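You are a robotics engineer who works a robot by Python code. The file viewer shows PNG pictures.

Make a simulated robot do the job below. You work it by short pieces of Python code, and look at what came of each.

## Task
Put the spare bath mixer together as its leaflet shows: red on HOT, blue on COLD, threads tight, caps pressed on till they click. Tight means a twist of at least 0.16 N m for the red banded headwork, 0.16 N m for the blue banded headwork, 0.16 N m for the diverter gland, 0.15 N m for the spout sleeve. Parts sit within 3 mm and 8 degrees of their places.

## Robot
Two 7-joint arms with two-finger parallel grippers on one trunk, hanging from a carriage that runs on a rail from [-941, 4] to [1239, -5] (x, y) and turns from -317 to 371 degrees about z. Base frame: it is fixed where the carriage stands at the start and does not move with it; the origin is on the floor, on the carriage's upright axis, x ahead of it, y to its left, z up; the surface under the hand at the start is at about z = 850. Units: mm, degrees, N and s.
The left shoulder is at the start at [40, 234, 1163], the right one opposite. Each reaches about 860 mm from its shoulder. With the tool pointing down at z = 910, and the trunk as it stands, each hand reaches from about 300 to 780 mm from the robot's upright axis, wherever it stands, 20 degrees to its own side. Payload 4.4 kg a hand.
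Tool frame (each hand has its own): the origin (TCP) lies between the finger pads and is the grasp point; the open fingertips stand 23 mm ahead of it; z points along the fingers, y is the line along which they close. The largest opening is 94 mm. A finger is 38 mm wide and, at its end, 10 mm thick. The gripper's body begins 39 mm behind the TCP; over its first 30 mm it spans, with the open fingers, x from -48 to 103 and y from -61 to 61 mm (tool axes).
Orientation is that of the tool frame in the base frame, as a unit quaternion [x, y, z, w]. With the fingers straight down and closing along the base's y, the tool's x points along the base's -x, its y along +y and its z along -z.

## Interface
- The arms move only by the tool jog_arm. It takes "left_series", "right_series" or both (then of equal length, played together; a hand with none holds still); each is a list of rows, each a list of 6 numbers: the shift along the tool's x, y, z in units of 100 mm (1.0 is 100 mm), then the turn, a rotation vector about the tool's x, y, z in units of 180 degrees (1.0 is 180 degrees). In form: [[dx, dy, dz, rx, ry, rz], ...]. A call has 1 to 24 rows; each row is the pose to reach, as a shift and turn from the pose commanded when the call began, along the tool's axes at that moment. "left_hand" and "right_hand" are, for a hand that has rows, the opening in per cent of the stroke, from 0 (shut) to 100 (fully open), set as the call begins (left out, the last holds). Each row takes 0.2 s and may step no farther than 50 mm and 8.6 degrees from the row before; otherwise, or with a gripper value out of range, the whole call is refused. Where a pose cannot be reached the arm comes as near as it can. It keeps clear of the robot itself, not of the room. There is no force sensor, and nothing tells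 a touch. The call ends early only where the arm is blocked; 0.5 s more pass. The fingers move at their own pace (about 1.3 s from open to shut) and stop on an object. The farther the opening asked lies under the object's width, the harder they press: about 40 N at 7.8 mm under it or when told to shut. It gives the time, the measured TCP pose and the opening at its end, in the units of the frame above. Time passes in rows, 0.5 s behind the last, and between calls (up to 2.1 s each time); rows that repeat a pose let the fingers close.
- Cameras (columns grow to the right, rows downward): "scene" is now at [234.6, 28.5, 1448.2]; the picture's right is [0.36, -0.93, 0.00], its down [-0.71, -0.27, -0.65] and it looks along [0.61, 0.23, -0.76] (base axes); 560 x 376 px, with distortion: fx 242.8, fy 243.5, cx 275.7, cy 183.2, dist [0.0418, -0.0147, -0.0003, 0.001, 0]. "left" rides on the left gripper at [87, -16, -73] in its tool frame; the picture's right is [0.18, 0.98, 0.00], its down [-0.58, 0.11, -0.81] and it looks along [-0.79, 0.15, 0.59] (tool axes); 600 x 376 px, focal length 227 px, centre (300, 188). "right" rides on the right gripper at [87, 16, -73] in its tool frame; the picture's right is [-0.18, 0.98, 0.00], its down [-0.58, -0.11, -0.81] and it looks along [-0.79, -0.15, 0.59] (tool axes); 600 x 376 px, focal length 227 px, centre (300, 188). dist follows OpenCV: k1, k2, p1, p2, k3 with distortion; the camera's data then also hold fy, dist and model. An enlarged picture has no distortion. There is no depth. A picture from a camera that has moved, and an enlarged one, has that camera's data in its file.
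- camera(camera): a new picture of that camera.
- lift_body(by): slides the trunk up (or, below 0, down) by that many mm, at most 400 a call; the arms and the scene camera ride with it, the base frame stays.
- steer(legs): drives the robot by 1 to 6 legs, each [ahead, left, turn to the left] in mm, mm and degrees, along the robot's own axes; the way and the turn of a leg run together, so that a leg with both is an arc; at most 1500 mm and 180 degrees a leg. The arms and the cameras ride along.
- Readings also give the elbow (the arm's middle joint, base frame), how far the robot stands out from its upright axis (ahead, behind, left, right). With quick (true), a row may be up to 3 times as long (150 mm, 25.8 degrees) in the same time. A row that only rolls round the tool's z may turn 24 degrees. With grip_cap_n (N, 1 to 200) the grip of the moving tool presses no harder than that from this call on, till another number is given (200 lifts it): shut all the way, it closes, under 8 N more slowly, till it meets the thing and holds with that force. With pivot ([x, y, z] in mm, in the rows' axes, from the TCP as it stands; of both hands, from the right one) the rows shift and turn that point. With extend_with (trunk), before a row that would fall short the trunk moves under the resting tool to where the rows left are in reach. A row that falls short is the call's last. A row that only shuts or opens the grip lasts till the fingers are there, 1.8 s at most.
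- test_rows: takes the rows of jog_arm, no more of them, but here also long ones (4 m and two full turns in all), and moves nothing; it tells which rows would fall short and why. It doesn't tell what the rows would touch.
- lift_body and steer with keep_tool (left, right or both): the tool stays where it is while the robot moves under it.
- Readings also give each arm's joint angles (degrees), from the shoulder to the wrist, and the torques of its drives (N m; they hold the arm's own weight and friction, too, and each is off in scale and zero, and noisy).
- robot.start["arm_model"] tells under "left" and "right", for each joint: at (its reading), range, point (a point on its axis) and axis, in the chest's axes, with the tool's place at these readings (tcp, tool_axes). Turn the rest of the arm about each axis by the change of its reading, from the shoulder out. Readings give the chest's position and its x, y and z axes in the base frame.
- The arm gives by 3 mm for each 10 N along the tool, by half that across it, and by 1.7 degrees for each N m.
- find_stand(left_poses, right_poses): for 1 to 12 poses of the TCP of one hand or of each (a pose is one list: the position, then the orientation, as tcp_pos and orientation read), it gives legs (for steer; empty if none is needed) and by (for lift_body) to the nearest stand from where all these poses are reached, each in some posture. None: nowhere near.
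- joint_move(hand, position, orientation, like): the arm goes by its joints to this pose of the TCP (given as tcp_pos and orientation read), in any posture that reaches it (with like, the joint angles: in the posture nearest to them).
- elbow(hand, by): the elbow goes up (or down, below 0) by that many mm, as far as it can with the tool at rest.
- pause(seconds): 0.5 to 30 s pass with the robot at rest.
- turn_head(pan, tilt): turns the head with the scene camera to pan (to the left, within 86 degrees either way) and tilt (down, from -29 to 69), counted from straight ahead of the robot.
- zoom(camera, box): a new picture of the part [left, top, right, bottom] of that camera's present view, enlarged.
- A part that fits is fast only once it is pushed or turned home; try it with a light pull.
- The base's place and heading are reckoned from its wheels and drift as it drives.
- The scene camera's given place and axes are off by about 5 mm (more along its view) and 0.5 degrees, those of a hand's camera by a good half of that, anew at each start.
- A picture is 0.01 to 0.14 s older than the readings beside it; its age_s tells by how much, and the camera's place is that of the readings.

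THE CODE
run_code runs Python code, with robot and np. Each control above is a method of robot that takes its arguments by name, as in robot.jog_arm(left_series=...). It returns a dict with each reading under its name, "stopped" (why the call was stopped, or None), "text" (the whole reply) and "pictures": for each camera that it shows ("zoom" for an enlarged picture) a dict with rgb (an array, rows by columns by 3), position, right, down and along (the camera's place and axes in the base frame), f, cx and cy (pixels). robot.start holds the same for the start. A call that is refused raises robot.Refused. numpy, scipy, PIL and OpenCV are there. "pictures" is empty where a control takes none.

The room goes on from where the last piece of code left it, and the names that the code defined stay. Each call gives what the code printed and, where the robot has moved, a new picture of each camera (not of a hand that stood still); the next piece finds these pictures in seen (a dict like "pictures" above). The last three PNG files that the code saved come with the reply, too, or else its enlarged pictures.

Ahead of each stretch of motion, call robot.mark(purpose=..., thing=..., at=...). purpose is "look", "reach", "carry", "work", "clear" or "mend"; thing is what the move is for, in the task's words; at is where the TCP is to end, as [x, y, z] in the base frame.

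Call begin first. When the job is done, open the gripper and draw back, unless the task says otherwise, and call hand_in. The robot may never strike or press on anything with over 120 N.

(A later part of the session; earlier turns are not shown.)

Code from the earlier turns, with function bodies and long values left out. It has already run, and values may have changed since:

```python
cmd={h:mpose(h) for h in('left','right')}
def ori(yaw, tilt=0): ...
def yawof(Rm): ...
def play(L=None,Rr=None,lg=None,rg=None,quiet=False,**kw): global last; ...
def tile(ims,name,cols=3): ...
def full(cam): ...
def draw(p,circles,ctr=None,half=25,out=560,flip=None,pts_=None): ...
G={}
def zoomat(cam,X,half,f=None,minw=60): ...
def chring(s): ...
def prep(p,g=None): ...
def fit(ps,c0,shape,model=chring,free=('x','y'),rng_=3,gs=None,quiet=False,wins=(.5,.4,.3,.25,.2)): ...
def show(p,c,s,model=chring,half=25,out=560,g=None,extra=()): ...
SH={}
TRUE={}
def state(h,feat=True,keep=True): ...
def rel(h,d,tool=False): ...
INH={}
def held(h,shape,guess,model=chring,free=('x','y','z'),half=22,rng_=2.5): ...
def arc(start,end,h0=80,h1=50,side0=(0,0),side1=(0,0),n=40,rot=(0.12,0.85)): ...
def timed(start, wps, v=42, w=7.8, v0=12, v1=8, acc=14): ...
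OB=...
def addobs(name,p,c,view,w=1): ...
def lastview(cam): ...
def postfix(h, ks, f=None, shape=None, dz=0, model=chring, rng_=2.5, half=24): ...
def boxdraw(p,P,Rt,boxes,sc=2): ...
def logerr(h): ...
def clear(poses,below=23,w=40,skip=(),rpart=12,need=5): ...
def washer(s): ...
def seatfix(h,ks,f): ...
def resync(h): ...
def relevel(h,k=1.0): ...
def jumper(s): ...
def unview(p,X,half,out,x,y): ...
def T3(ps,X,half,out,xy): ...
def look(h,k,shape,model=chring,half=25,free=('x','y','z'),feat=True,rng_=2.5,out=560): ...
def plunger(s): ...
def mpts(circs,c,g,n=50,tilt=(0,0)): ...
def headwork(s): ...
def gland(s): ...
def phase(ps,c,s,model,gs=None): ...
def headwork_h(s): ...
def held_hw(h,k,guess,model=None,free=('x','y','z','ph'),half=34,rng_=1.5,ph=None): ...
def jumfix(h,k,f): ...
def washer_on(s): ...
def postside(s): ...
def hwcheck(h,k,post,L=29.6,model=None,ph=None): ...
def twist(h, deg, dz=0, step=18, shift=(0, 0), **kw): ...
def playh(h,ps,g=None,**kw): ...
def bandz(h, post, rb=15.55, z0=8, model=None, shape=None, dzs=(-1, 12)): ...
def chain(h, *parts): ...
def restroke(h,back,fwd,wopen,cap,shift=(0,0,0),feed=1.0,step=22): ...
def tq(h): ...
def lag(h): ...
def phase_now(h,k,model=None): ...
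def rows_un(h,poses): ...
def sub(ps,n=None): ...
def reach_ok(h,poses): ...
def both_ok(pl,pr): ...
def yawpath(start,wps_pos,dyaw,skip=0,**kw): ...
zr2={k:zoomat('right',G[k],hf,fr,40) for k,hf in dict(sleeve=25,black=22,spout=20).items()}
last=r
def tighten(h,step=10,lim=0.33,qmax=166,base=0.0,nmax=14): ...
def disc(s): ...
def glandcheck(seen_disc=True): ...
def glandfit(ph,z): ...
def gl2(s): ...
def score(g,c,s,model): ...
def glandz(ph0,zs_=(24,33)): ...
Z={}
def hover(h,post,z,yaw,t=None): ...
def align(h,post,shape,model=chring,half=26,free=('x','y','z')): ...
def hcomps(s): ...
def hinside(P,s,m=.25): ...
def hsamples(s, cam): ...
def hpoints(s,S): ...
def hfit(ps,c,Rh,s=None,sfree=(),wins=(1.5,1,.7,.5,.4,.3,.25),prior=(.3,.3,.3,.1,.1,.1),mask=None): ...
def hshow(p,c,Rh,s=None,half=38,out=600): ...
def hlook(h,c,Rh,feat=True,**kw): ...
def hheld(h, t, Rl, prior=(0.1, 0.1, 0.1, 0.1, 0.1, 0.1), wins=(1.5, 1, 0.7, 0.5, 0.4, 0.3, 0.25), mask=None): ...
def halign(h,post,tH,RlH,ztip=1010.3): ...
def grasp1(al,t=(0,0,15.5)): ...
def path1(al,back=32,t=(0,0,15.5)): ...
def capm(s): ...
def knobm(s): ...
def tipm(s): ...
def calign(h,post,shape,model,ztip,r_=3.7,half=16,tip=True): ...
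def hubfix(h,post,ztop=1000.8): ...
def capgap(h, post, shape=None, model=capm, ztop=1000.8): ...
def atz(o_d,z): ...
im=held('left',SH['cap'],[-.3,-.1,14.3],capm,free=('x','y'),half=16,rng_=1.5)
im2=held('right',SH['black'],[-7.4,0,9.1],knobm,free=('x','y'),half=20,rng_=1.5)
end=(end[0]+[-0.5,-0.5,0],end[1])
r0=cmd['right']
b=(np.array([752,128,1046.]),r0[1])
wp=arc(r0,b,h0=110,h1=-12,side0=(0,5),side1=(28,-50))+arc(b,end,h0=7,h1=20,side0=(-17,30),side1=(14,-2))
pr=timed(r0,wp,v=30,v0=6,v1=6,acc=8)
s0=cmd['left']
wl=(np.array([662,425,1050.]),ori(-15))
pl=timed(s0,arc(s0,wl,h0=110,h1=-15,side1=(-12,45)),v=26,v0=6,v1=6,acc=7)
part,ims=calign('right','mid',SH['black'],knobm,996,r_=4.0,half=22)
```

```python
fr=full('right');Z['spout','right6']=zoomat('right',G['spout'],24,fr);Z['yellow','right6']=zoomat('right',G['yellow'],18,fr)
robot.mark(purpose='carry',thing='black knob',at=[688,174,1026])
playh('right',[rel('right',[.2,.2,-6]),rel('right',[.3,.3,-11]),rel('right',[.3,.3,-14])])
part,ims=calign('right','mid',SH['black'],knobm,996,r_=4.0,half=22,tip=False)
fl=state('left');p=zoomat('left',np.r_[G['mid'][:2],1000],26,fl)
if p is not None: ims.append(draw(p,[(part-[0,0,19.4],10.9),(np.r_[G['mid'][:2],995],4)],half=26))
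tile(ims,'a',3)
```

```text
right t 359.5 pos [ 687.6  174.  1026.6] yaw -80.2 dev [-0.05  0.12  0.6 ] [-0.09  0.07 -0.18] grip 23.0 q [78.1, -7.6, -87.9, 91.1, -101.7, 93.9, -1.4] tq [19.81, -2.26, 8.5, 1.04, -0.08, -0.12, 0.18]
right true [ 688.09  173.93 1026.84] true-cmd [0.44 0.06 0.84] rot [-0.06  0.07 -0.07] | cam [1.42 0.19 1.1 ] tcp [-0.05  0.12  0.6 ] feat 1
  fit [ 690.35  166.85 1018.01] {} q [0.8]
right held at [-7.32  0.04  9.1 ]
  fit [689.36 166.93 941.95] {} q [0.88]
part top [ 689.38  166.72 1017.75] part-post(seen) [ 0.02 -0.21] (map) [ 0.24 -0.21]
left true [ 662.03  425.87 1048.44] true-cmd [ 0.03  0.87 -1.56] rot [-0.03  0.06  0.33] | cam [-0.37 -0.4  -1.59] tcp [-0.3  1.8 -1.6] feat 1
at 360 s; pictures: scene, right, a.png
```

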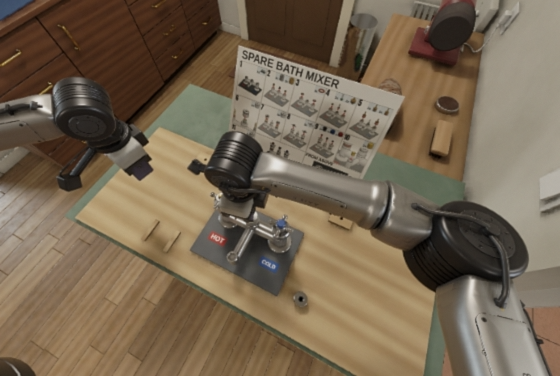

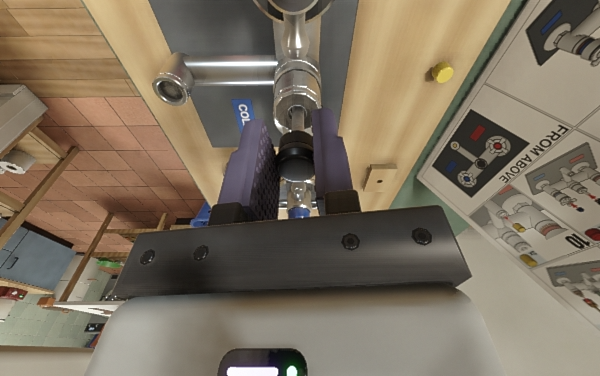

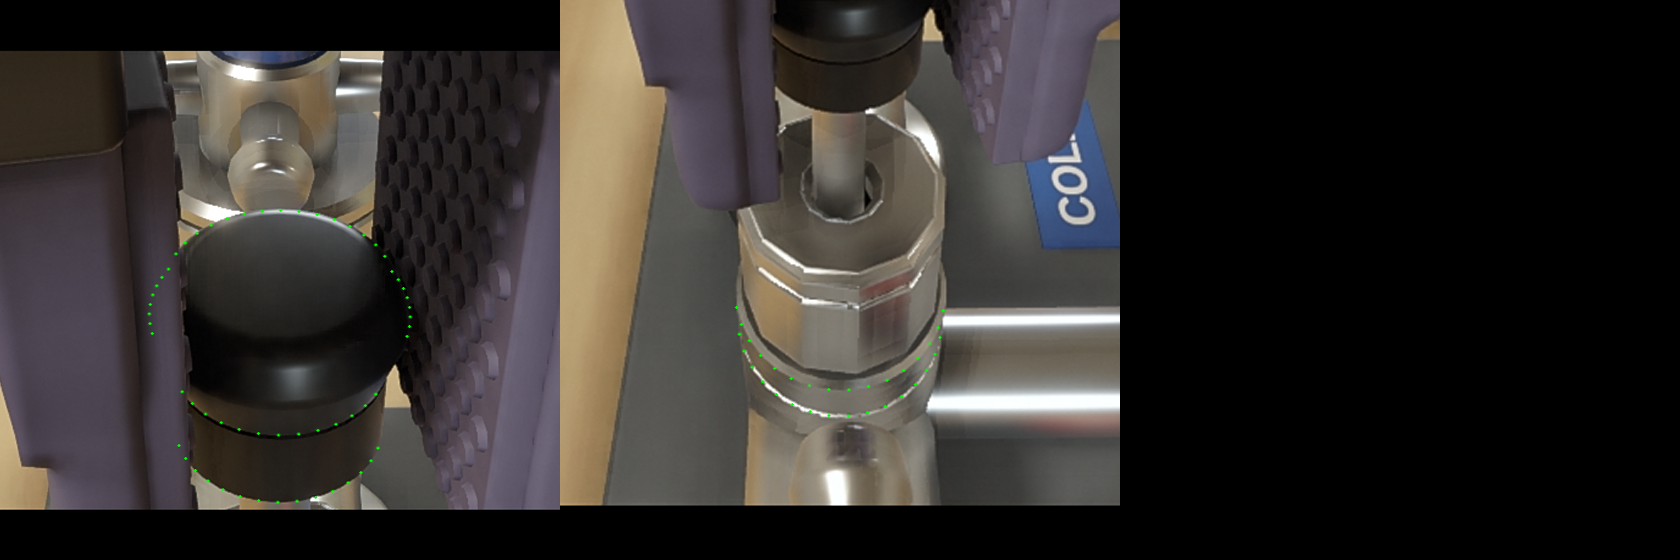

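```python
robot.mark(purpose='work',thing='black knob',at=[688,174,1012])
playh('right',[rel('right',[.2,0,-3]),rel('right',[.25,0,-6]),rel('right',[.25,0,-9]),rel('right',[.25,0,-12]),rel('right',[.25,0,-14.5])])
part,ims=calign('right','mid',SH['black'],knobm,996,r_=4.0,half=22,tip=False);print('knob bottom',part[2]-19.4);tile(ims,'a',2)
```

```text
right t 360.7 pos [ 689.3  174.8 1015.1] yaw -80.2 dev [1.4  0.92 3.6 ] [-0.25  0.06 -0.18] grip 23.0 q [77.2, -7.7, -88.8, 90.3, -102.4, 93.1, -1.9] tq [16.96, -2.21, 5.52, -0.68, -0.41, -0.3, 0.07]
right true [ 688.65  174.33 1014.91] true-cmd [0.75 0.46 3.41] rot [-0.31  0.07  0.02] | cam [ 1.3  -0.12  4.07] tcp [1.4  0.92 3.6 ] feat 1
  fit [ 690.5   166.5  1006.51] {} q [0.72]
right held at [-7.32  0.04  9.1 ]
  fit [689.2  166.99 941.95] {} q [0.71]
part top [ 689.95  167.08 1005.85] part-post(seen) [0.76 0.09] (map) [0.81 0.14]
knob bottom 986.4501624152756
at 361 s; pictures: scene, right, a.png
```

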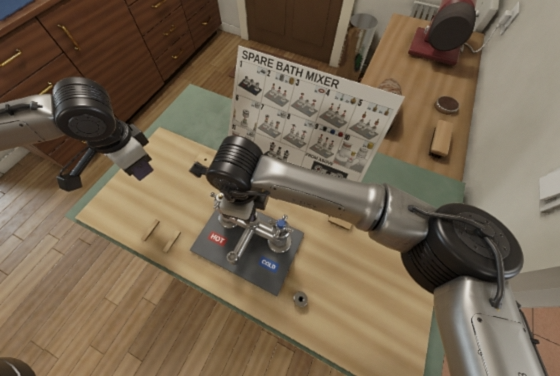

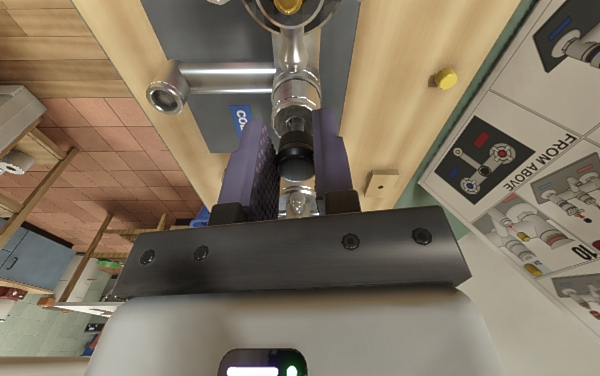

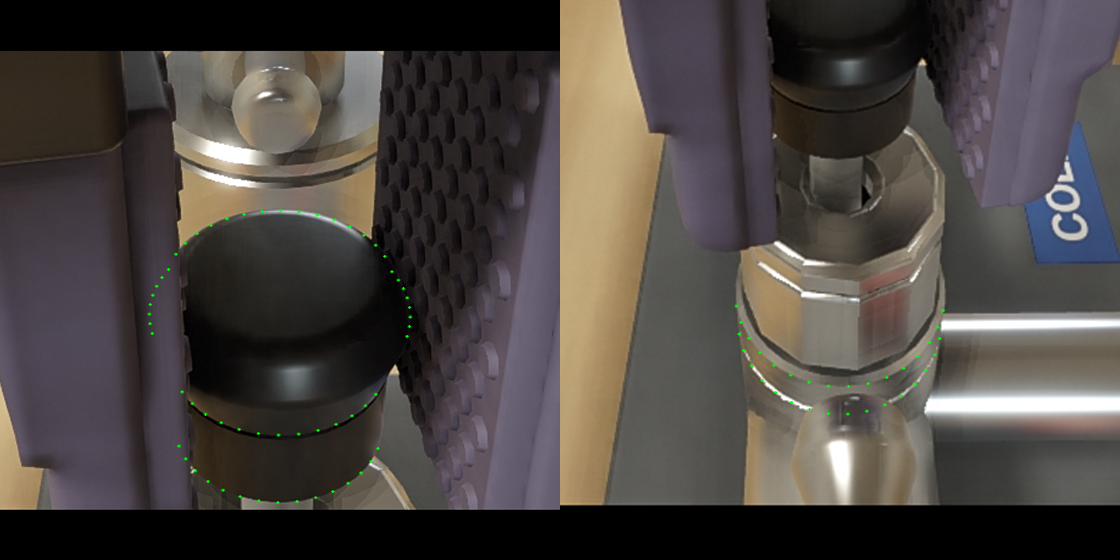

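```python
robot.mark(purpose='work',thing='black knob',at=[688,174,1012])
playh('right',[rel('right',[0,0,-2.5]),rel('right',[0,0,-5])])
part,ims=calign('right','mid',SH['black'],knobm,996,r_=4.0,half=22,tip=False);print('knob bottom',part[2]-19.4);tile(ims,'a',2)
```

```text
right t 361.4 pos [ 689.2  175.1 1015. ] yaw -80.0 dev [1.3  1.22 8.5 ] [-0.42  0.21 -0.02] grip 23.0 q [77.2, -7.8, -88.9, 90.3, -102.5, 93.2, -1.8] tq [13.23, -0.98, 1.48, -0.65, -0.35, -0.79, 0.17]
right true [ 688.93  174.59 1015.11] true-cmd [1.03 0.72 8.61] rot [-0.35  0.02 -0.03] | cam [2.28 0.62 9.05] tcp [1.3  1.22 8.5 ] feat 1
  fit [ 691.49  167.22 1006.49] {} q [0.72]
right held at [-7.34  0.04  9.1 ]
  fit [689.64 166.81 941.95] {} q [0.72]
part top [ 690.23  167.32 1006.05] part-post(seen) [0.59 0.51] (map) [1.09 0.38]
knob bottom 986.6514983530678
at 361 s; pictures: scene, a.png
```

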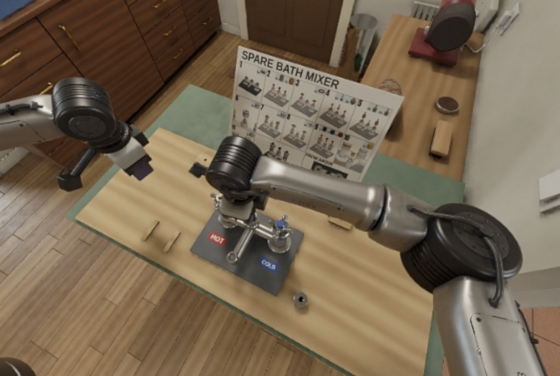

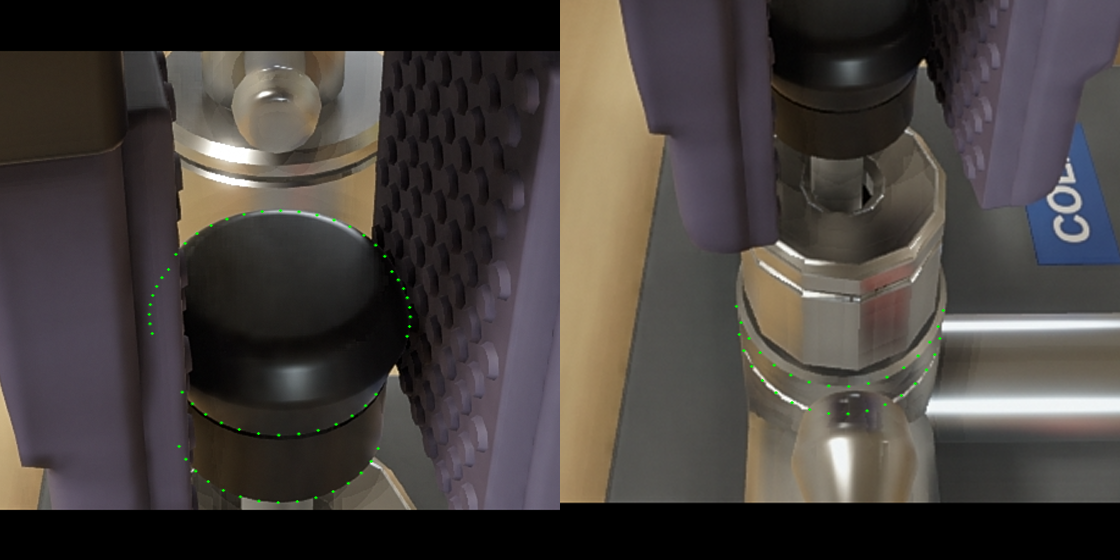

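```python
robot.mark(purpose='work',thing='black knob',at=[688,174,1021])
playh('right',[rel('right',[0,0,4]),rel('right',[0,0,7.6])])
playh('right',[cmd['right']]*2+[rel('right',[0,0,2]),rel('right',[0,0,4]),rel('right',[0,0,6])],g=0,grip_cap_n=3)
def knobz(h):
    f=state(h);X=G['mid'];p=zoomat(h,X+[0,0,25],48,f);c,s=fit([p],X,dict(g=9.56),postside,rng_=2.5,quiet=True)
    p2=zoomat(h,np.r_[c[:2],998],28,f);g=prep(p2);c=c+[.5,0,0]
    best=max((score(g,np.r_[c[:2],z],SH['black'],knobm),z) for z in np.arange(1000,1020,.1))
    cc,s=fit(None,np.r_[c[:2],best[1]],SH['black'],knobm,free=('z',),rng_=0,gs=[g],quiet=True);print('knob top',cc[2],'in tool',TRUE[h][1].inv().apply(cc-TRUE[h][0]))
    return [show(p2,cc,s,knobm,half=30),show(p,c,dict(g=9.56),postside,half=48)]
tile(knobz('right'),'a',2)
```

```text
right t 362.2 pos [ 689.3  174.7 1015.2] yaw -80.2 dev [1.4  0.82 1.1 ] [-0.09  0.07 -0.18] grip 23.0 q [77.3, -7.6, -88.8, 90.5, -102.5, 93.0, -1.8] tq [18.88, -3.06, 7.32, 0.25, -0.23, -0.04, 0.19]
right t 363.7 pos [ 689.   173.4 1020.4] yaw -80.2 dev [ 1.1  -0.48  0.3 ] [ 0.35 -0.29 -0.18] grip 25.4 q [77.6, -7.4, -88.6, 91.1, -102.5, 93.1, -1.4] tq [21.62, -2.67, 10.55, 1.31, 0.16, 0.06, 0.18]
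right true [ 688.17  173.9  1020.  ] true-cmd [ 0.27  0.02 -0.1 ] rot [ 0.26 -0.24  0.06] | cam [ 0.95  1.1  -0.4 ] tcp [ 1.1  -0.48  0.3 ] feat 1
knob top 1008.2161683671288 in tool [-7.15  0.27 11.76]
at 364 s; pictures: scene, right, a.png
```

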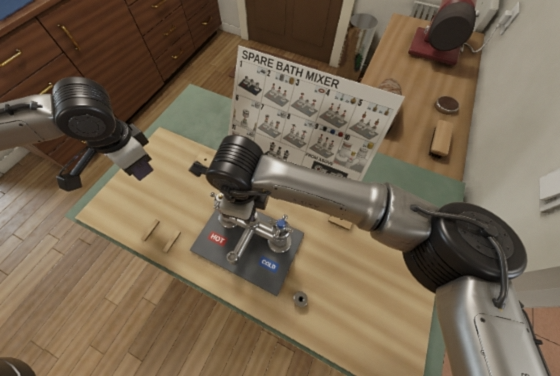

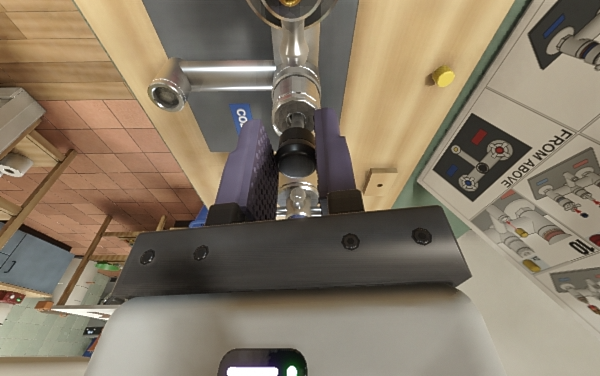

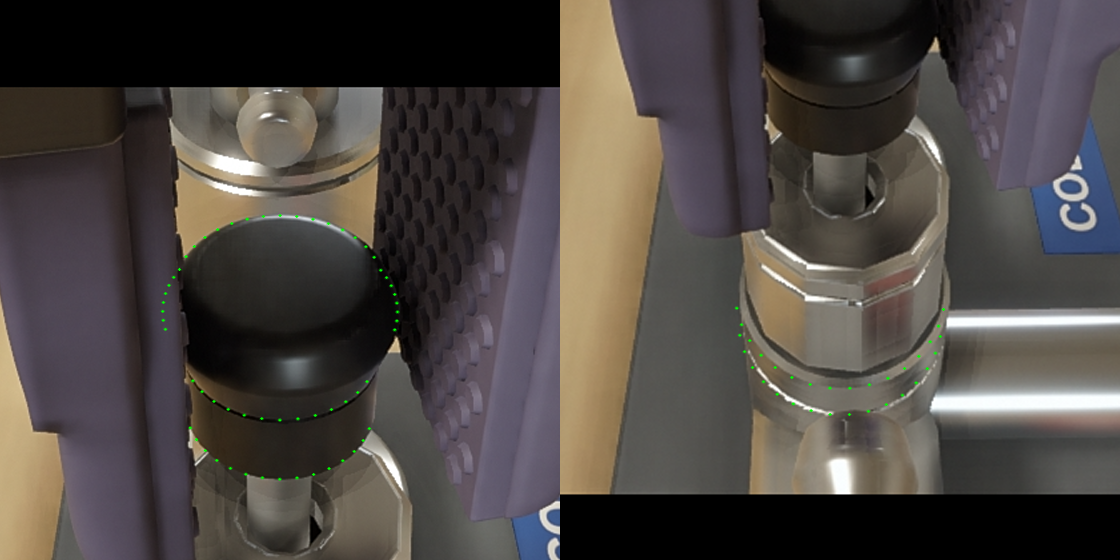

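```python
OB['rod']=[*G['mid'][:2],13,1008]
r0=cmd['right'];tr=np.r_[G['yellow'][:2],912.]
wp=[(r0[0]+[0,0,z],r0[1]) for z in (4,10,16)]+arc((r0[0]+[0,0,16],r0[1]),(tr,ori(-80)),h0=40,h1=130,side0=(25,0),side1=(-4,0))
pr=[r0]*2+timed(r0,wp,v=36,v0=8,v1=6,acc=9)
end=hover('left','hot',1054,-15);end=(end[0]+[0.2,-.8,0],end[1])
s0=cmd['left'];pl=timed(s0,arc(s0,end,h0=12,h1=14,side0=(8,-60),side1=(-4,30)),v=34,v0=8,v1=6,acc=9)
pl=[s0]*8+pl
clear(pr[5:],w=34,skip=('yellow',),need=4);clear(pl,below=27,w=19,rpart=10);assert both_ok(pl,pr)
print([(np.round(a[0]),np.round(b[0])) for a,b in zip(pl,pr+[pr[-1]]*9)])
robot.mark(purpose='carry',thing='red cap (left hand); the right hand goes to the yellow insert',at=[float(x) for x in end[0]])
play(L=pl,Rr=pr,rg=34)
part,ims=calign('left','hot',SH['cap'],capm,1010.,r_=3.85);tile(ims,'a',3)
```

```text
clearance (17.1, 'rod', 'fing', 0.0) of 8
clearance (16.0, 'hsp', 'part', 16.0) of 17
every row is in reach | least gap 178 17 13
[(array([ 662.,  425., 1050.]), array([ 688.,  174., 1020.])), (array([ 662.,  425., 1050.]), array([ 688.,  174., 1020.])), (array([ 662.,  425., 1050.]), array([ 688.,  174., 1028.])), (array([ 662.,  425., 1050.]), array([ 693.,  174., 1042.])), (array([ 662.,  425., 1050.]), array([ 715.,  170., 1051.])), (array([ 662.,  425., 1050.]), array([ 747.,  163., 1048.])), (array([ 662.,  425., 1050.]), array([ 777.,  156., 1034.])), (array([ 662.,  425., 1050.]), array([ 802.,  150., 1011.])), (array([ 663.,  418., 1051.]), array([820., 145., 983.])), (array([ 665.,  402., 1054.]), array([831., 142., 954.])), (array([ 669.,  377., 1057.]), array([835., 141., 932.])), (array([ 674.,  346., 1060.]), array([837., 141., 918.])), (array([ 678.,  314., 1062.]), array([837., 141., 912.])), (array([ 683.,  283., 1062.]),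 array([837., 141., 912.])), (array([ 687.,  260., 1059.]), array([837., 141., 912.])), (array([ 689.,  246., 1056.]), array([837., 141., 912.])), (array([ 689.,  241., 1054.]), array([837., 141., 912.]))]
left t 367.7 pos [ 690.4  240.9 1052.6] yaw -14.6 dev [ 1.1  -0.17 -1.4 ] [-0.11  0.01  0.41] grip 17.9 q [90.3, 59.1, -96.6, 131.5, 85.9, -85.1, 57.5] tq [12.91, -0.84, 8.34, 0.44, 0.15, -0.08, -0.02]
right t 367.7 pos [838.3 140.4 912.8] yaw -80.0 dev [ 1.44 -0.73  0.8 ] [ 0.    0.   -0.02] grip 34.3 q [71.6, -8.3, -91.7, 58.7, -106.2, 81.4, -31.0] tq [23.09, -3.09, 6.6, 1.12, 0.01, -0.07, 0.14]
left true [ 689.5   241.25 1052.84] true-cmd [ 0.21  0.18 -1.16] rot [-0.    0.09  0.42] | cam [-1.28 -0.08 -1.74] tcp [ 1.1  -0.17 -1.4 ] feat 2
  fit [ 688.43  240.92 1037.96] {} q [0.41]
left held at [-0.44  0.05 14.3 ]
  fit [689.99 241.27 941.86] {} q [0.71]
part top [ 689.92  241.18 1038.54] part-post(seen) [-0.07 -0.08] (map) [ 0.47 -0.61]
  fit [ 690.15  241.64 1010.  ] {} q [0.6]
tip [ 690.15  241.64 1010.  ] part-tip [-0.23 -0.46]
at 368 s; pictures: scene, right, left, a.png
```

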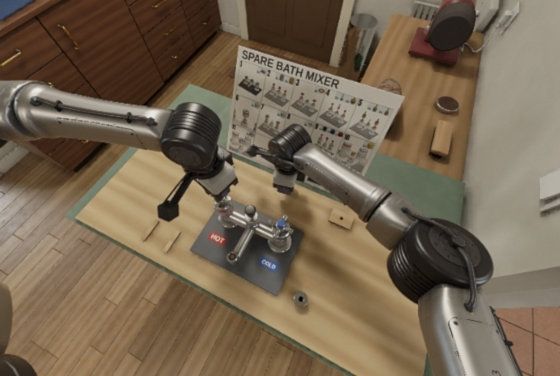

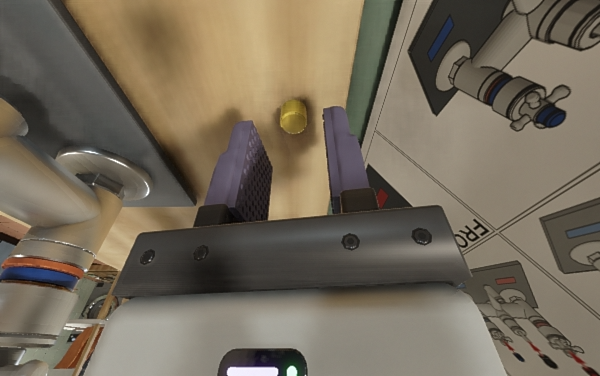

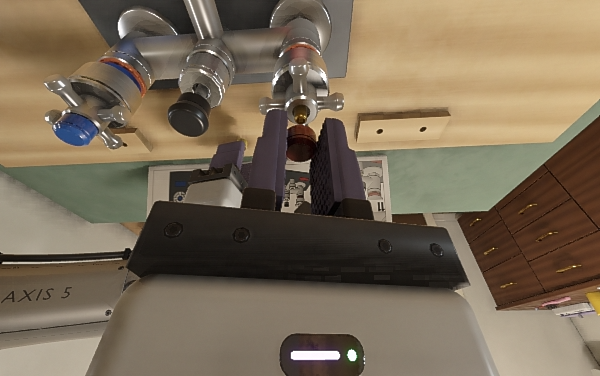

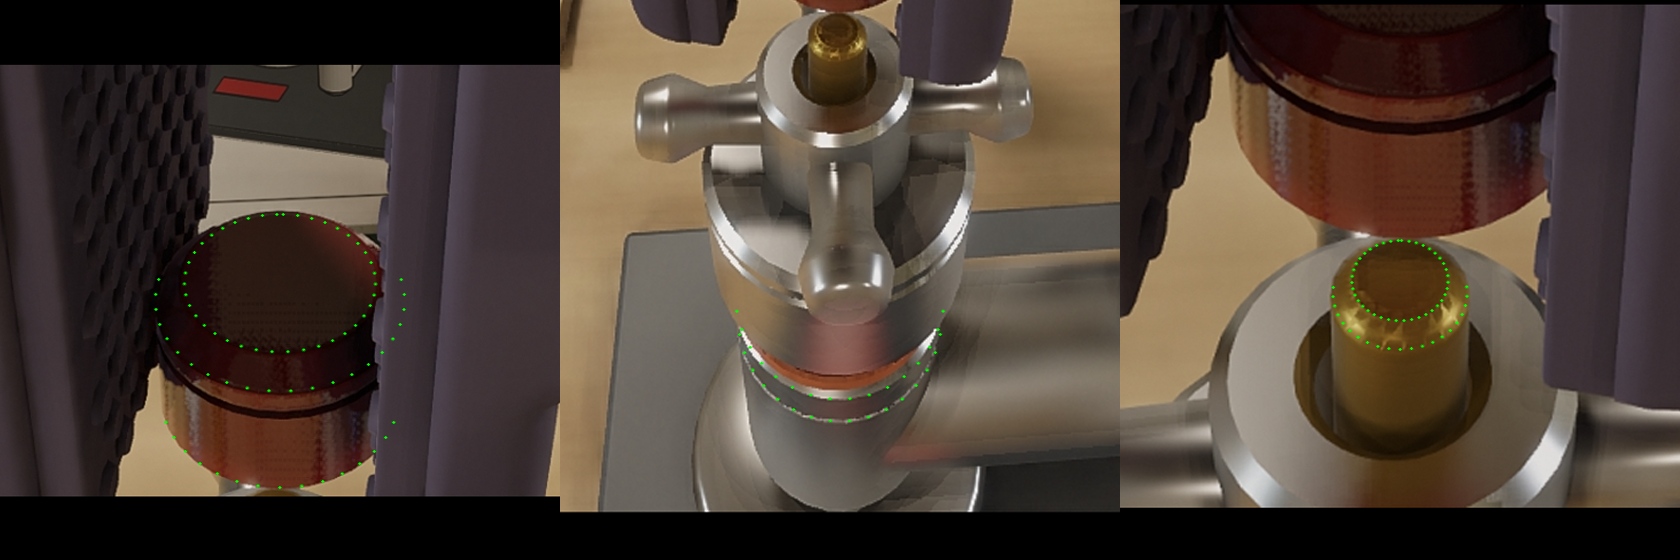

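```python
ims=knobz('left')
robot.mark(purpose='work',thing='red cap',at=[689,242,1029])
playh('left',[rel('left',[0,.15,-6]),rel('left',[0,.2,-11.5]),rel('left',[0,.2,-15]),rel('left',[0,.2,-18]),rel('left',[0,.2,-21]),rel('left',[0,.2,-24]),rel('left',[0,.2,-26.5])])
tile(ims+[capgap('left','hot')],'a',3)
```

```text
left true [ 689.5   241.24 1052.84] true-cmd [ 0.21  0.18 -1.16] rot [-0.    0.09  0.42] | cam [-1.28 -0.08 -1.74] tcp [ 1.1  -0.17 -1.4 ] feat 2
knob top 1006.1396529680904 in tool [-19.58 -71.9   46.7 ]
left t 369.5 pos [ 689.7  241.4 1028.4] yaw -14.6 dev [0.4  0.13 0.9 ] [-0.11  0.01  0.41] grip 17.9 q [87.3, 58.9, -97.9, 131.0, 82.3, -83.2, 57.5] tq [10.32, -0.32, 5.66, 0.63, -0.27, 0.12, -0.05]
left true [ 690.02  241.84 1028.52] true-cmd [0.72 0.57 1.02] rot [0.05 0.06 0.33] | cam [1.05 1.44 0.1 ] tcp [0.4  0.13 0.9 ] feat 3
cap top 1014.91 hub top 1001.68 over hub 13.23 cap in tool [ 0.06 -0.12 13.61]
at 370 s; pictures: scene, left, a.png
```

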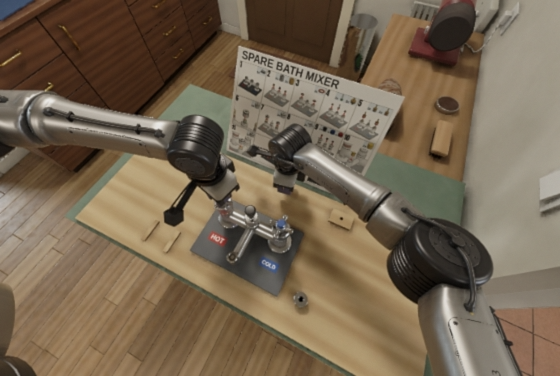

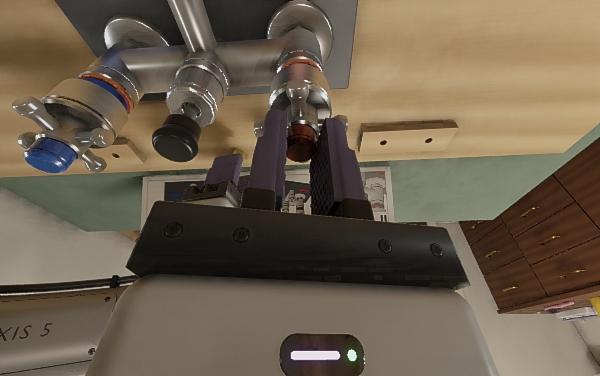

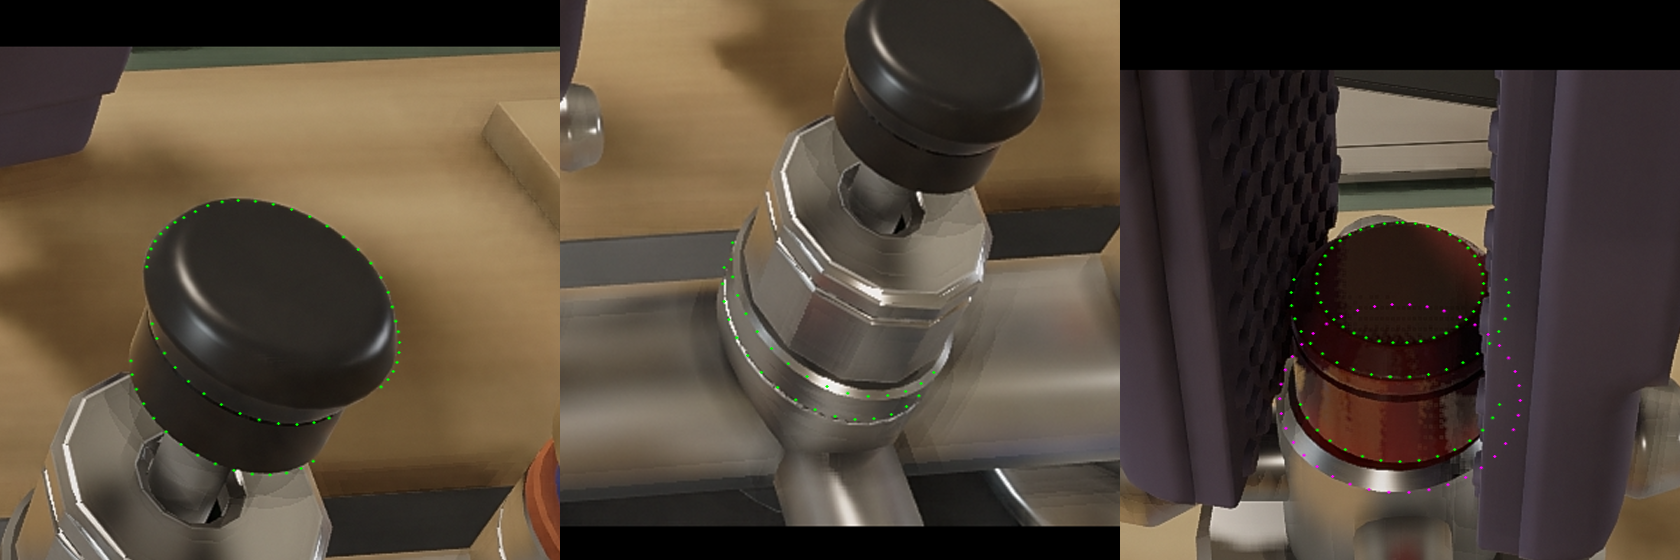

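```python
robot.mark(purpose='work',thing='red cap',at=[689,242,1034])
playh('left',[rel('left',[0,0,-2.5]),rel('left',[0,0,-5.5])])
im0=capgap('left','hot')
playh('left',[rel('left',[0,0,4]),rel('left',[0,0,7.])])
playh('left',[cmd['left']]*2+[rel('left',[0,0,2]),rel('left',[0,0,4]),rel('left',[0,0,5.5])],g=0,grip_cap_n=3)
tile([im0,capgap('left','hot')],'a',2)
```

```text
left t 370.1 pos [ 689.7  241.4 1028.4] yaw -14.7 dev [0.4  0.13 6.4 ] [-0.01 -0.11  0.3 ] grip 17.9 q [87.2, 58.9, -97.9, 131.0, 82.1, -83.2, 57.7] tq [6.84, -1.42, 2.5, 0.4, -0.51, 0.18, 0.01]
left true [ 689.76  241.75 1028.5 ] true-cmd [0.47 0.48 6.5 ] rot [-0.03 -0.08  0.37] | cam [-0.07 -0.39  5.43] tcp [0.4  0.13 6.4 ] feat 3
cap top 1014.82 hub top 1001.69 over hub 13.12 cap in tool [-0.03 -0.15 13.68]
left t 370.7 pos [ 689.6  241.3 1028.4] yaw -14.7 dev [ 0.3   0.03 -0.6 ] [ 0.1  -0.13  0.3 ] grip 17.9 q [87.3, 58.9, -97.8, 131.1, 82.1, -83.3, 57.7] tq [11.75, -0.2, 7.3, 1.64, 0.38, 0.05, 0.01]
left t 372.0 pos [ 689.8  243.3 1030.8] yaw -15.1 dev [ 0.5   2.03 -3.7 ] [-0.08  0.24 -0.06] grip 18.7 q [87.5, 59.0, -97.5, 131.0, 82.9, -83.6, 56.9] tq [14.07, -0.37, 9.27, 1.42, 0.33, 0.09, -0.05]
left true [ 689.03  242.06 1031.11] true-cmd [-0.26  0.79 -3.39] rot [-0.05  0.27 -0.06] | cam [-1.37 -0.27 -4.41] tcp [ 0.5   2.03 -3.7 ] feat 3
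cap top 1014.54 hub top 1001.23 over hub 13.31 cap in tool [-1.21 -0.07 16.57]
at 372 s; pictures: scene, a.png
```

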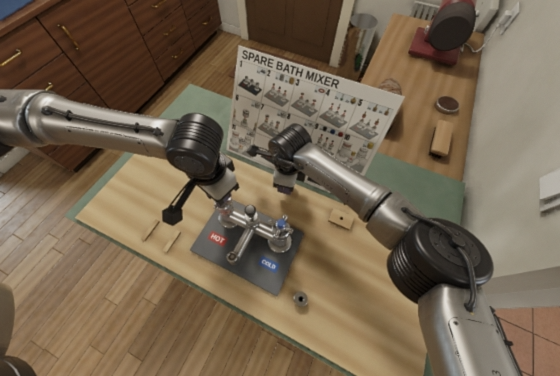

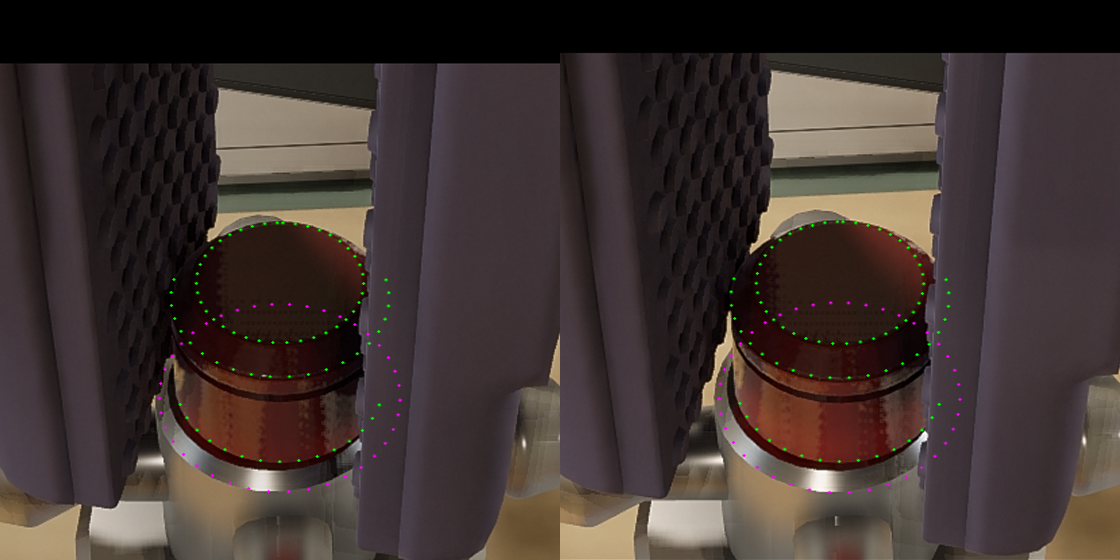

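```python
fs=full('scene');Z['spout','scene7']=zoomat('scene',G['spout'],24,fs)
fr=state('right');Z['yellow','right7']=zoomat('right',G['yellow'],16,fr)
VS=[Z['spout','scene7'],zr2['spout'],Z['spout','right6']]
c,s=fit(VS,G['spout'],dict(ro=12.3,ri=8.4,co=1.0,ci=1.0),chring,free=('x','y','z','ro','ri','co','ci'),rng_=2.5,wins=(1,.7,.5,.4,.3,.25,.2))
ims=[show(p,c,s,half=22,out=560) for p in VS];cS,sS=c,s
VY=[Z['yellow','right7'],Z['yellow','right6'],Z['yellow','left5']]
c,s=fit(VY,G['yellow'],SH['yellow'],capm,free=('x','y','z','rt','ro','c','rb','h'),rng_=2.,wins=(1,.7,.5,.4,.3,.25,.2))
ims+=[show(p,c,s,capm,half=16,out=560) for p in VY];tile(ims,'a',3);cY,sY=c,s
print(TRUE['right'][1].inv().apply(c-TRUE['right'][0]))
ims=[]
for box in([320,135,385,185],[228,128,268,172]):
    ims.append(robot.zoom(camera='scene',box=box)['pictures']['zoom']['rgb'])
tile(ims,'b',2)
```

```text
right true [838.17 140.78 913.13] true-cmd [ 1.3  -0.35  1.13] rot [ 0.09  0.05 -0.1 ] | cam [ 0.87 -0.37  1.66] tcp [ 1.74 -0.33  0.6 ] feat 0
  fit [594.76 166.76 941.12] {'ro': 11.636, 'ri': 8.959, 'co': 0.16, 'ci': -0.048} q [0.69, 0.28, 0.6]
  fit [836.5  140.59 873.69] {'rt': 7.285, 'ro': 7.76, 'c': 1.722, 'rb': 7.443, 'h': 14.024} q [0.49, 0.55, 0.36]
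[ 0.02 -1.65 39.44]
at 372 s; pictures: a.png, b.png
```

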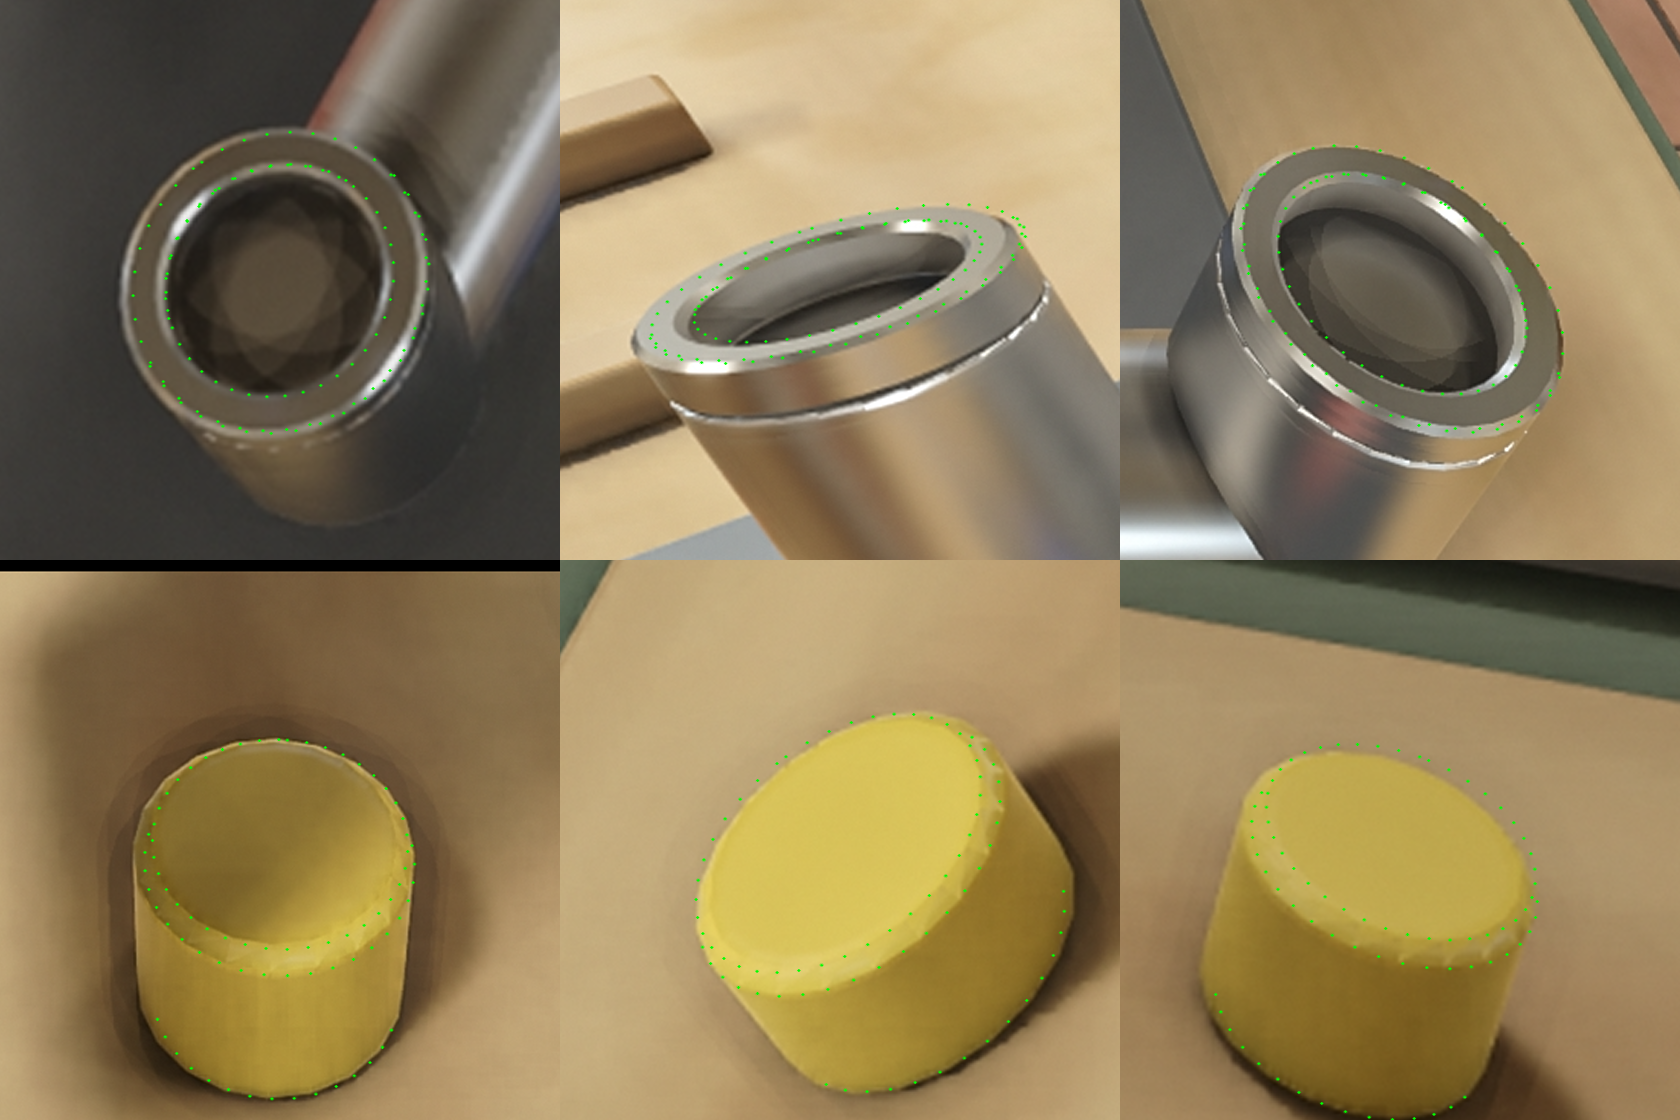

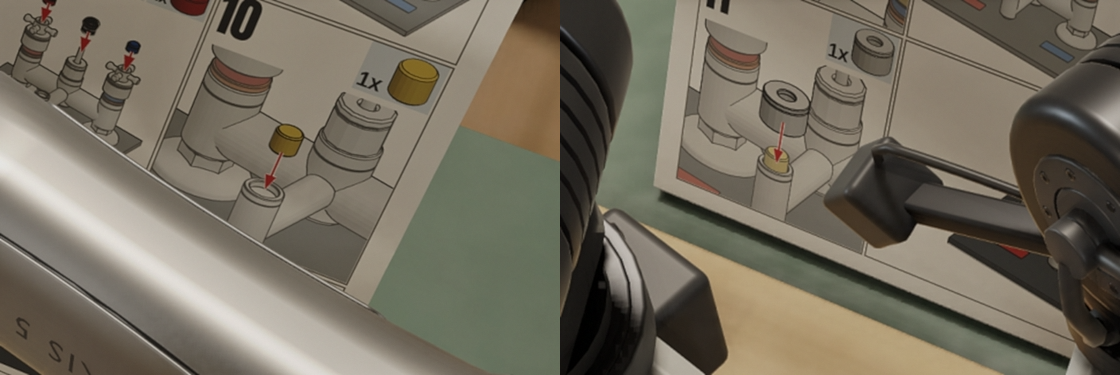

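```python
G['spout']=np.array([594.4,166.9,941.3]);SH['spout']=dict(ro=12.3,ri=8.3,co=.7,ci=.8)
G['yellow']=np.array([836.5,140.6,873.5]);SH['yellow']=dict(rt=6.9,ro=7.85,c=1.1,rb=7.6,h=13.2);OB['hsp']=[*G['hot'][:2],10,1015]
s0=cmd['left'];endL=(np.array([660,450,1095.]),ori(-50))
wp=[(s0[0]+[0,0,z],s0[1]) for z in (4,9,14)]+arc((s0[0]+[0,0,14],s0[1]),endL,h0=35,h1=0,side0=(0,20),side1=(8,-70))
pl=[s0]+timed(s0,wp,v=36,v0=8,v1=8,acc=10)
pr=[rel('right',[0,-.7,6],True),rel('right',[0,-.9,13],True),rel('right',[0,-.9,19],True),rel('right',[0,-.9,23],True),rel('right',[0,-.9,24.4],True)]
clear(pl[4:],w=50);assert both_ok(pl,pr)
robot.mark(purpose='reach',thing='yellow insert (the left hand draws back)',at=[836,141,888])
play(L=pl,Rr=pr,lg=60,grip_cap_n=20)
t,im,p=look('right','yellow',SH['yellow'],capm,half=15,free=('x','y','rt','ro','c','rb','h'),rng_=2.5);tile([im],'a',1)
```

```text
clearance (39.7, 'hsp', 'fing', 0.0) of 8
every row is in reach | least gap 178 12 5
left t 374.8 pos [ 660.9  452.5 1094.2] yaw -49.5 dev [ 0.9  2.5 -0.8] [-0.05 -0.1   0.46] grip 60.3 q [91.1, 90.1, -89.5, 124.5, 90.9, -91.2, -15.8] tq [5.83, -0.77, 8.72, 0.26, -0.05, -0.1, -0.06]
right t 374.8 pos [837.3 141.6 888.1] yaw -80.0 dev [1.32 0.63 0.5 ] [ 0.    0.   -0.02] grip 34.3 q [69.7, -9.3, -92.8, 55.8, -107.0, 79.3, -32.3] tq [22.66, -4.52, 6.27, 1.19, -0.01, -0.05, 0.15]
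right true [837.1  141.28 888.91] true-cmd [1.13 0.3  1.31] rot [ 0.24 -0.08 -0.1 ] | cam [ 0.93 -0.02  2.13] tcp [1.32 0.63 0.5 ] feat 0
  fit [836.53 140.32 873.5 ] {'rt': 7.038, 'ro': 8.02, 'c': 0.995, 'rb': 8.003, 'h': 13.213} q [0.72]
yellow in tool [-0.91 -0.76 15.41]
at 375 s; pictures: scene, right, left, a.png
```

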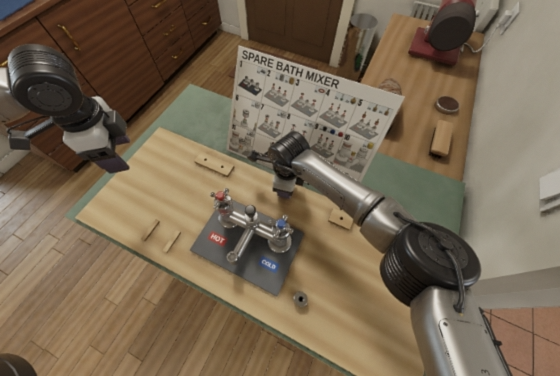

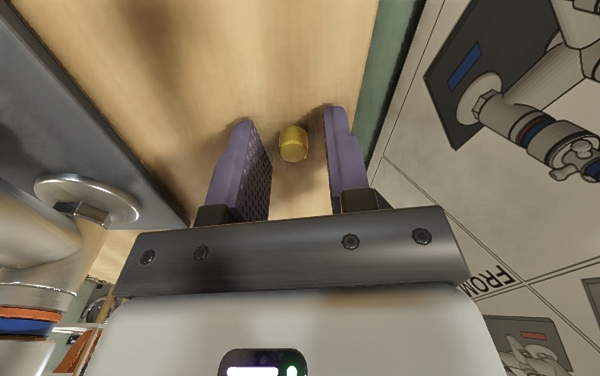

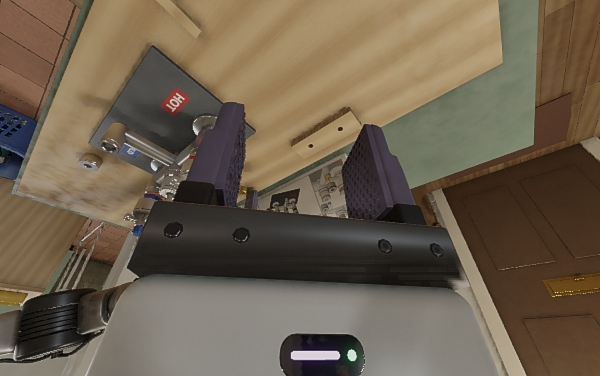

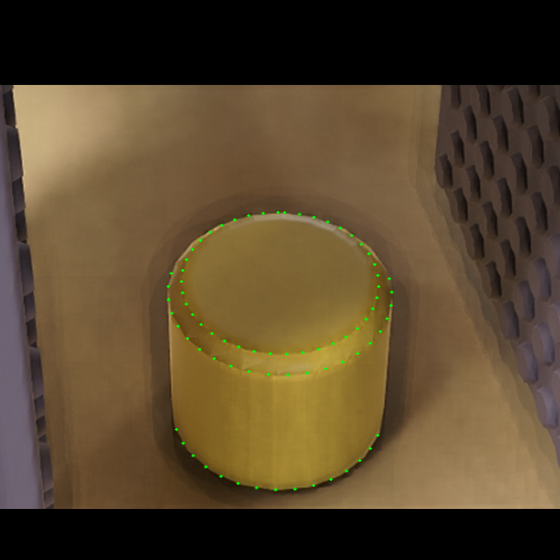

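```python
SH['yellow']=dict(rt=7.04,ro=8.0,c=1.0,rb=8.0,h=13.2)
robot.mark(purpose='reach',thing='yellow insert',at=[836,141,888])
playh('right',[cmd['right']],g=0,grip_cap_n=7,quiet=True);print(last['right_grip_width'])
playh('right',[cmd['right']],g=0,grip_cap_n=20,quiet=True);print(last['right_grip_width'])
im=held('right',SH['yellow'],[-.9,0,15.3],capm,free=('x','y'),half=15,rng_=1.5);del OB['yellow']
end=hover('right','spout',985,-35);end=(end[0]+[-.8,0,0],end[1])
r0=cmd['right'];b=(np.array([705,156,1060.]),ori(-58))
wp=arc(r0,b,h0=125,h1=0,side0=(0,0),side1=(100,-10),rot=(.25,1.15))
wp=wp+arc(wp[-1],end,h0=0,h1=70,side0=(-75,8),side1=(0,0),rot=(-.2,.8))
pr=timed(r0,wp,v=30,v0=6,v1=6,acc=7)
clear(pr,below=29,w=16,rpart=9);assert reach_ok('right',pr);print([np.round(np.r_[p,yawof(q)]) for p,q in pr])
if 14<last['right_grip_width']<17 and abs(INH['right'][1])<.6:
    robot.mark(purpose='carry',thing='yellow insert',at=[float(x) for x in end[0]])
    playh('right',pr)
tile([im],'a',1)
```

```text
15.1
14.8
  fit [836.88 140.28 874.33] {} q [0.64]
right held at [-0.82 -0.16 15.3 ]
clearance (14.0, 'spout', 'part', 17.0) of 18
[array([836., 141., 893., -80.]), array([836., 141., 906., -80.]), array([835., 141., 925., -80.]), array([832., 142., 952., -80.]), array([827., 142., 980., -80.]), array([ 816.,  144., 1007.,  -78.]), array([ 799.,  146., 1031.,  -74.]), array([ 776.,  149., 1047.,  -69.]), array([ 748.,  152., 1056.,  -64.]), array([ 719.,  155., 1060.,  -61.]), array([ 697.,  157., 1060.,  -56.]), array([ 668.,  160., 1059.,  -52.]), array([ 639.,  163., 1055.,  -45.]), array([ 613.,  166., 1044.,  -38.]), array([ 598.,  167., 1022.,  -35.]), array([ 594.,  167., 1003.,  -35.]), array([593., 167., 991., -35.]), array([593., 168., 985., -35.])]
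right t 381.7 pos [595.  166.7 986.4] yaw -35.3 dev [ 1.98 -0.8   1.4 ] [ 0.    0.   -0.28] grip 14.8 q [76.4, -9.1, -95.6, 104.0, -103.9, 90.1, -30.6] tq [17.25, -3.27, 8.27, 0.73, -0.02, -0.09, 0.12]
at 382 s; pictures: scene, right, a.png
```

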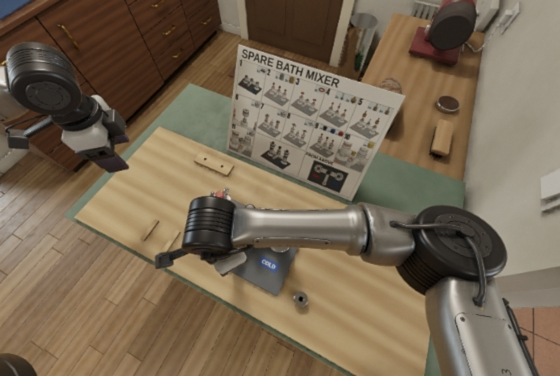

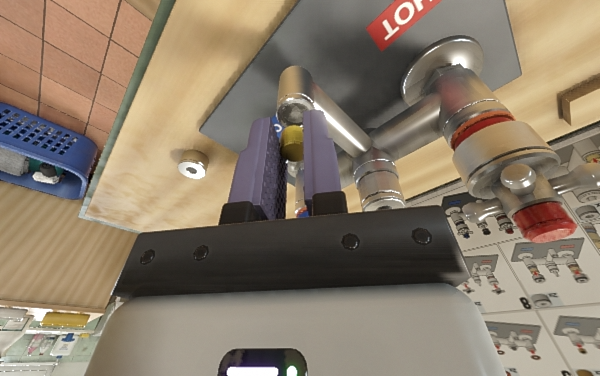

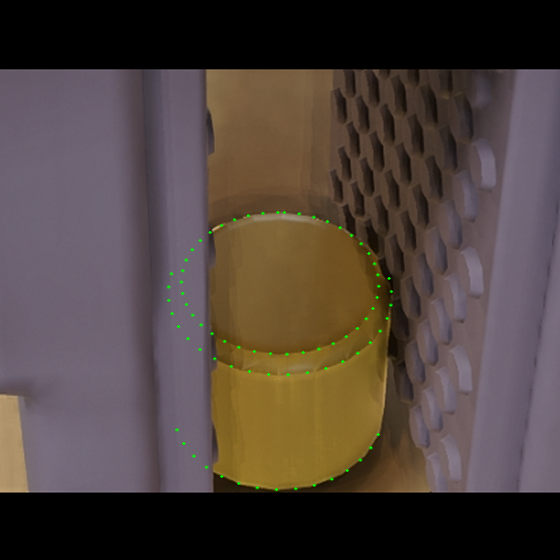

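```python
def spoutm(s): return [(s['ro']-s['co'],0,(0,110)),(s['ro'],-s['co'],(0,80)),(s['ri']+s['ci'],0,(0,110)),(s['ro'],-s['g'],(0,70))]
SH['spout']['g']=4.3
def yalign():
    f=state('right');im0=held('right',SH['yellow'],INH['right'],capm,free=('x','y'),half=15,rng_=1.5)
    pr_=zoomat('right',G['spout']+[0,0,3],22,f);c,s=fit([pr_],G['spout'],SH['spout'],spoutm,free=('x','y'),rng_=2.5)
    part=TRUE['right'][0]+TRUE['right'][1].apply(INH['right']);print('insert top',part,'bottom-spout',part-c-[0,0,13.2])
    fl=state('left');pl_=zoomat('left',G['spout']+[0,0,8],26,fl);cl,_=fit([pl_],G['spout'],SH['spout'],spoutm,free=('x','y'),rng_=3)
    return part,c,[im0,show(pr_,c,SH['spout'],spoutm,half=22),show(pl_,cl,SH['spout'],spoutm,half=34,extra=[(cl+(part-c)-[0,0,13.2],8)])],pr_,pl_
part,c,ims,pr_,pl_=yalign();tile(ims,'a',3)
```

```text
right true [594.99 166.36 987.02] true-cmd [ 1.97 -1.14  2.02] rot [-0.03 -0.1  -0.13] | cam [ 1.96 -1.48  2.65] tcp [ 1.98 -0.8   1.4 ] feat 0
  fit [595.58 165.41 972.35] {} q [0.6]
right held at [-0.81 -0.16 15.3 ]
  fit [595.23 166.92 941.3 ] {} q [0.56]
insert top [595.58 165.75 971.72] bottom-spout [ 0.35 -1.17 17.22]
left true [ 659.16  451.03 1094.44] true-cmd [-0.84  1.03 -0.56] rot [ 0.01 -0.22  0.24] | cam [-1.61  1.43 -1.45] tcp [ 0.9  2.2 -0.8] feat 6
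  fit [594.18 167.75 941.3 ] {} q [0.59]
at 382 s; pictures: a.png
```

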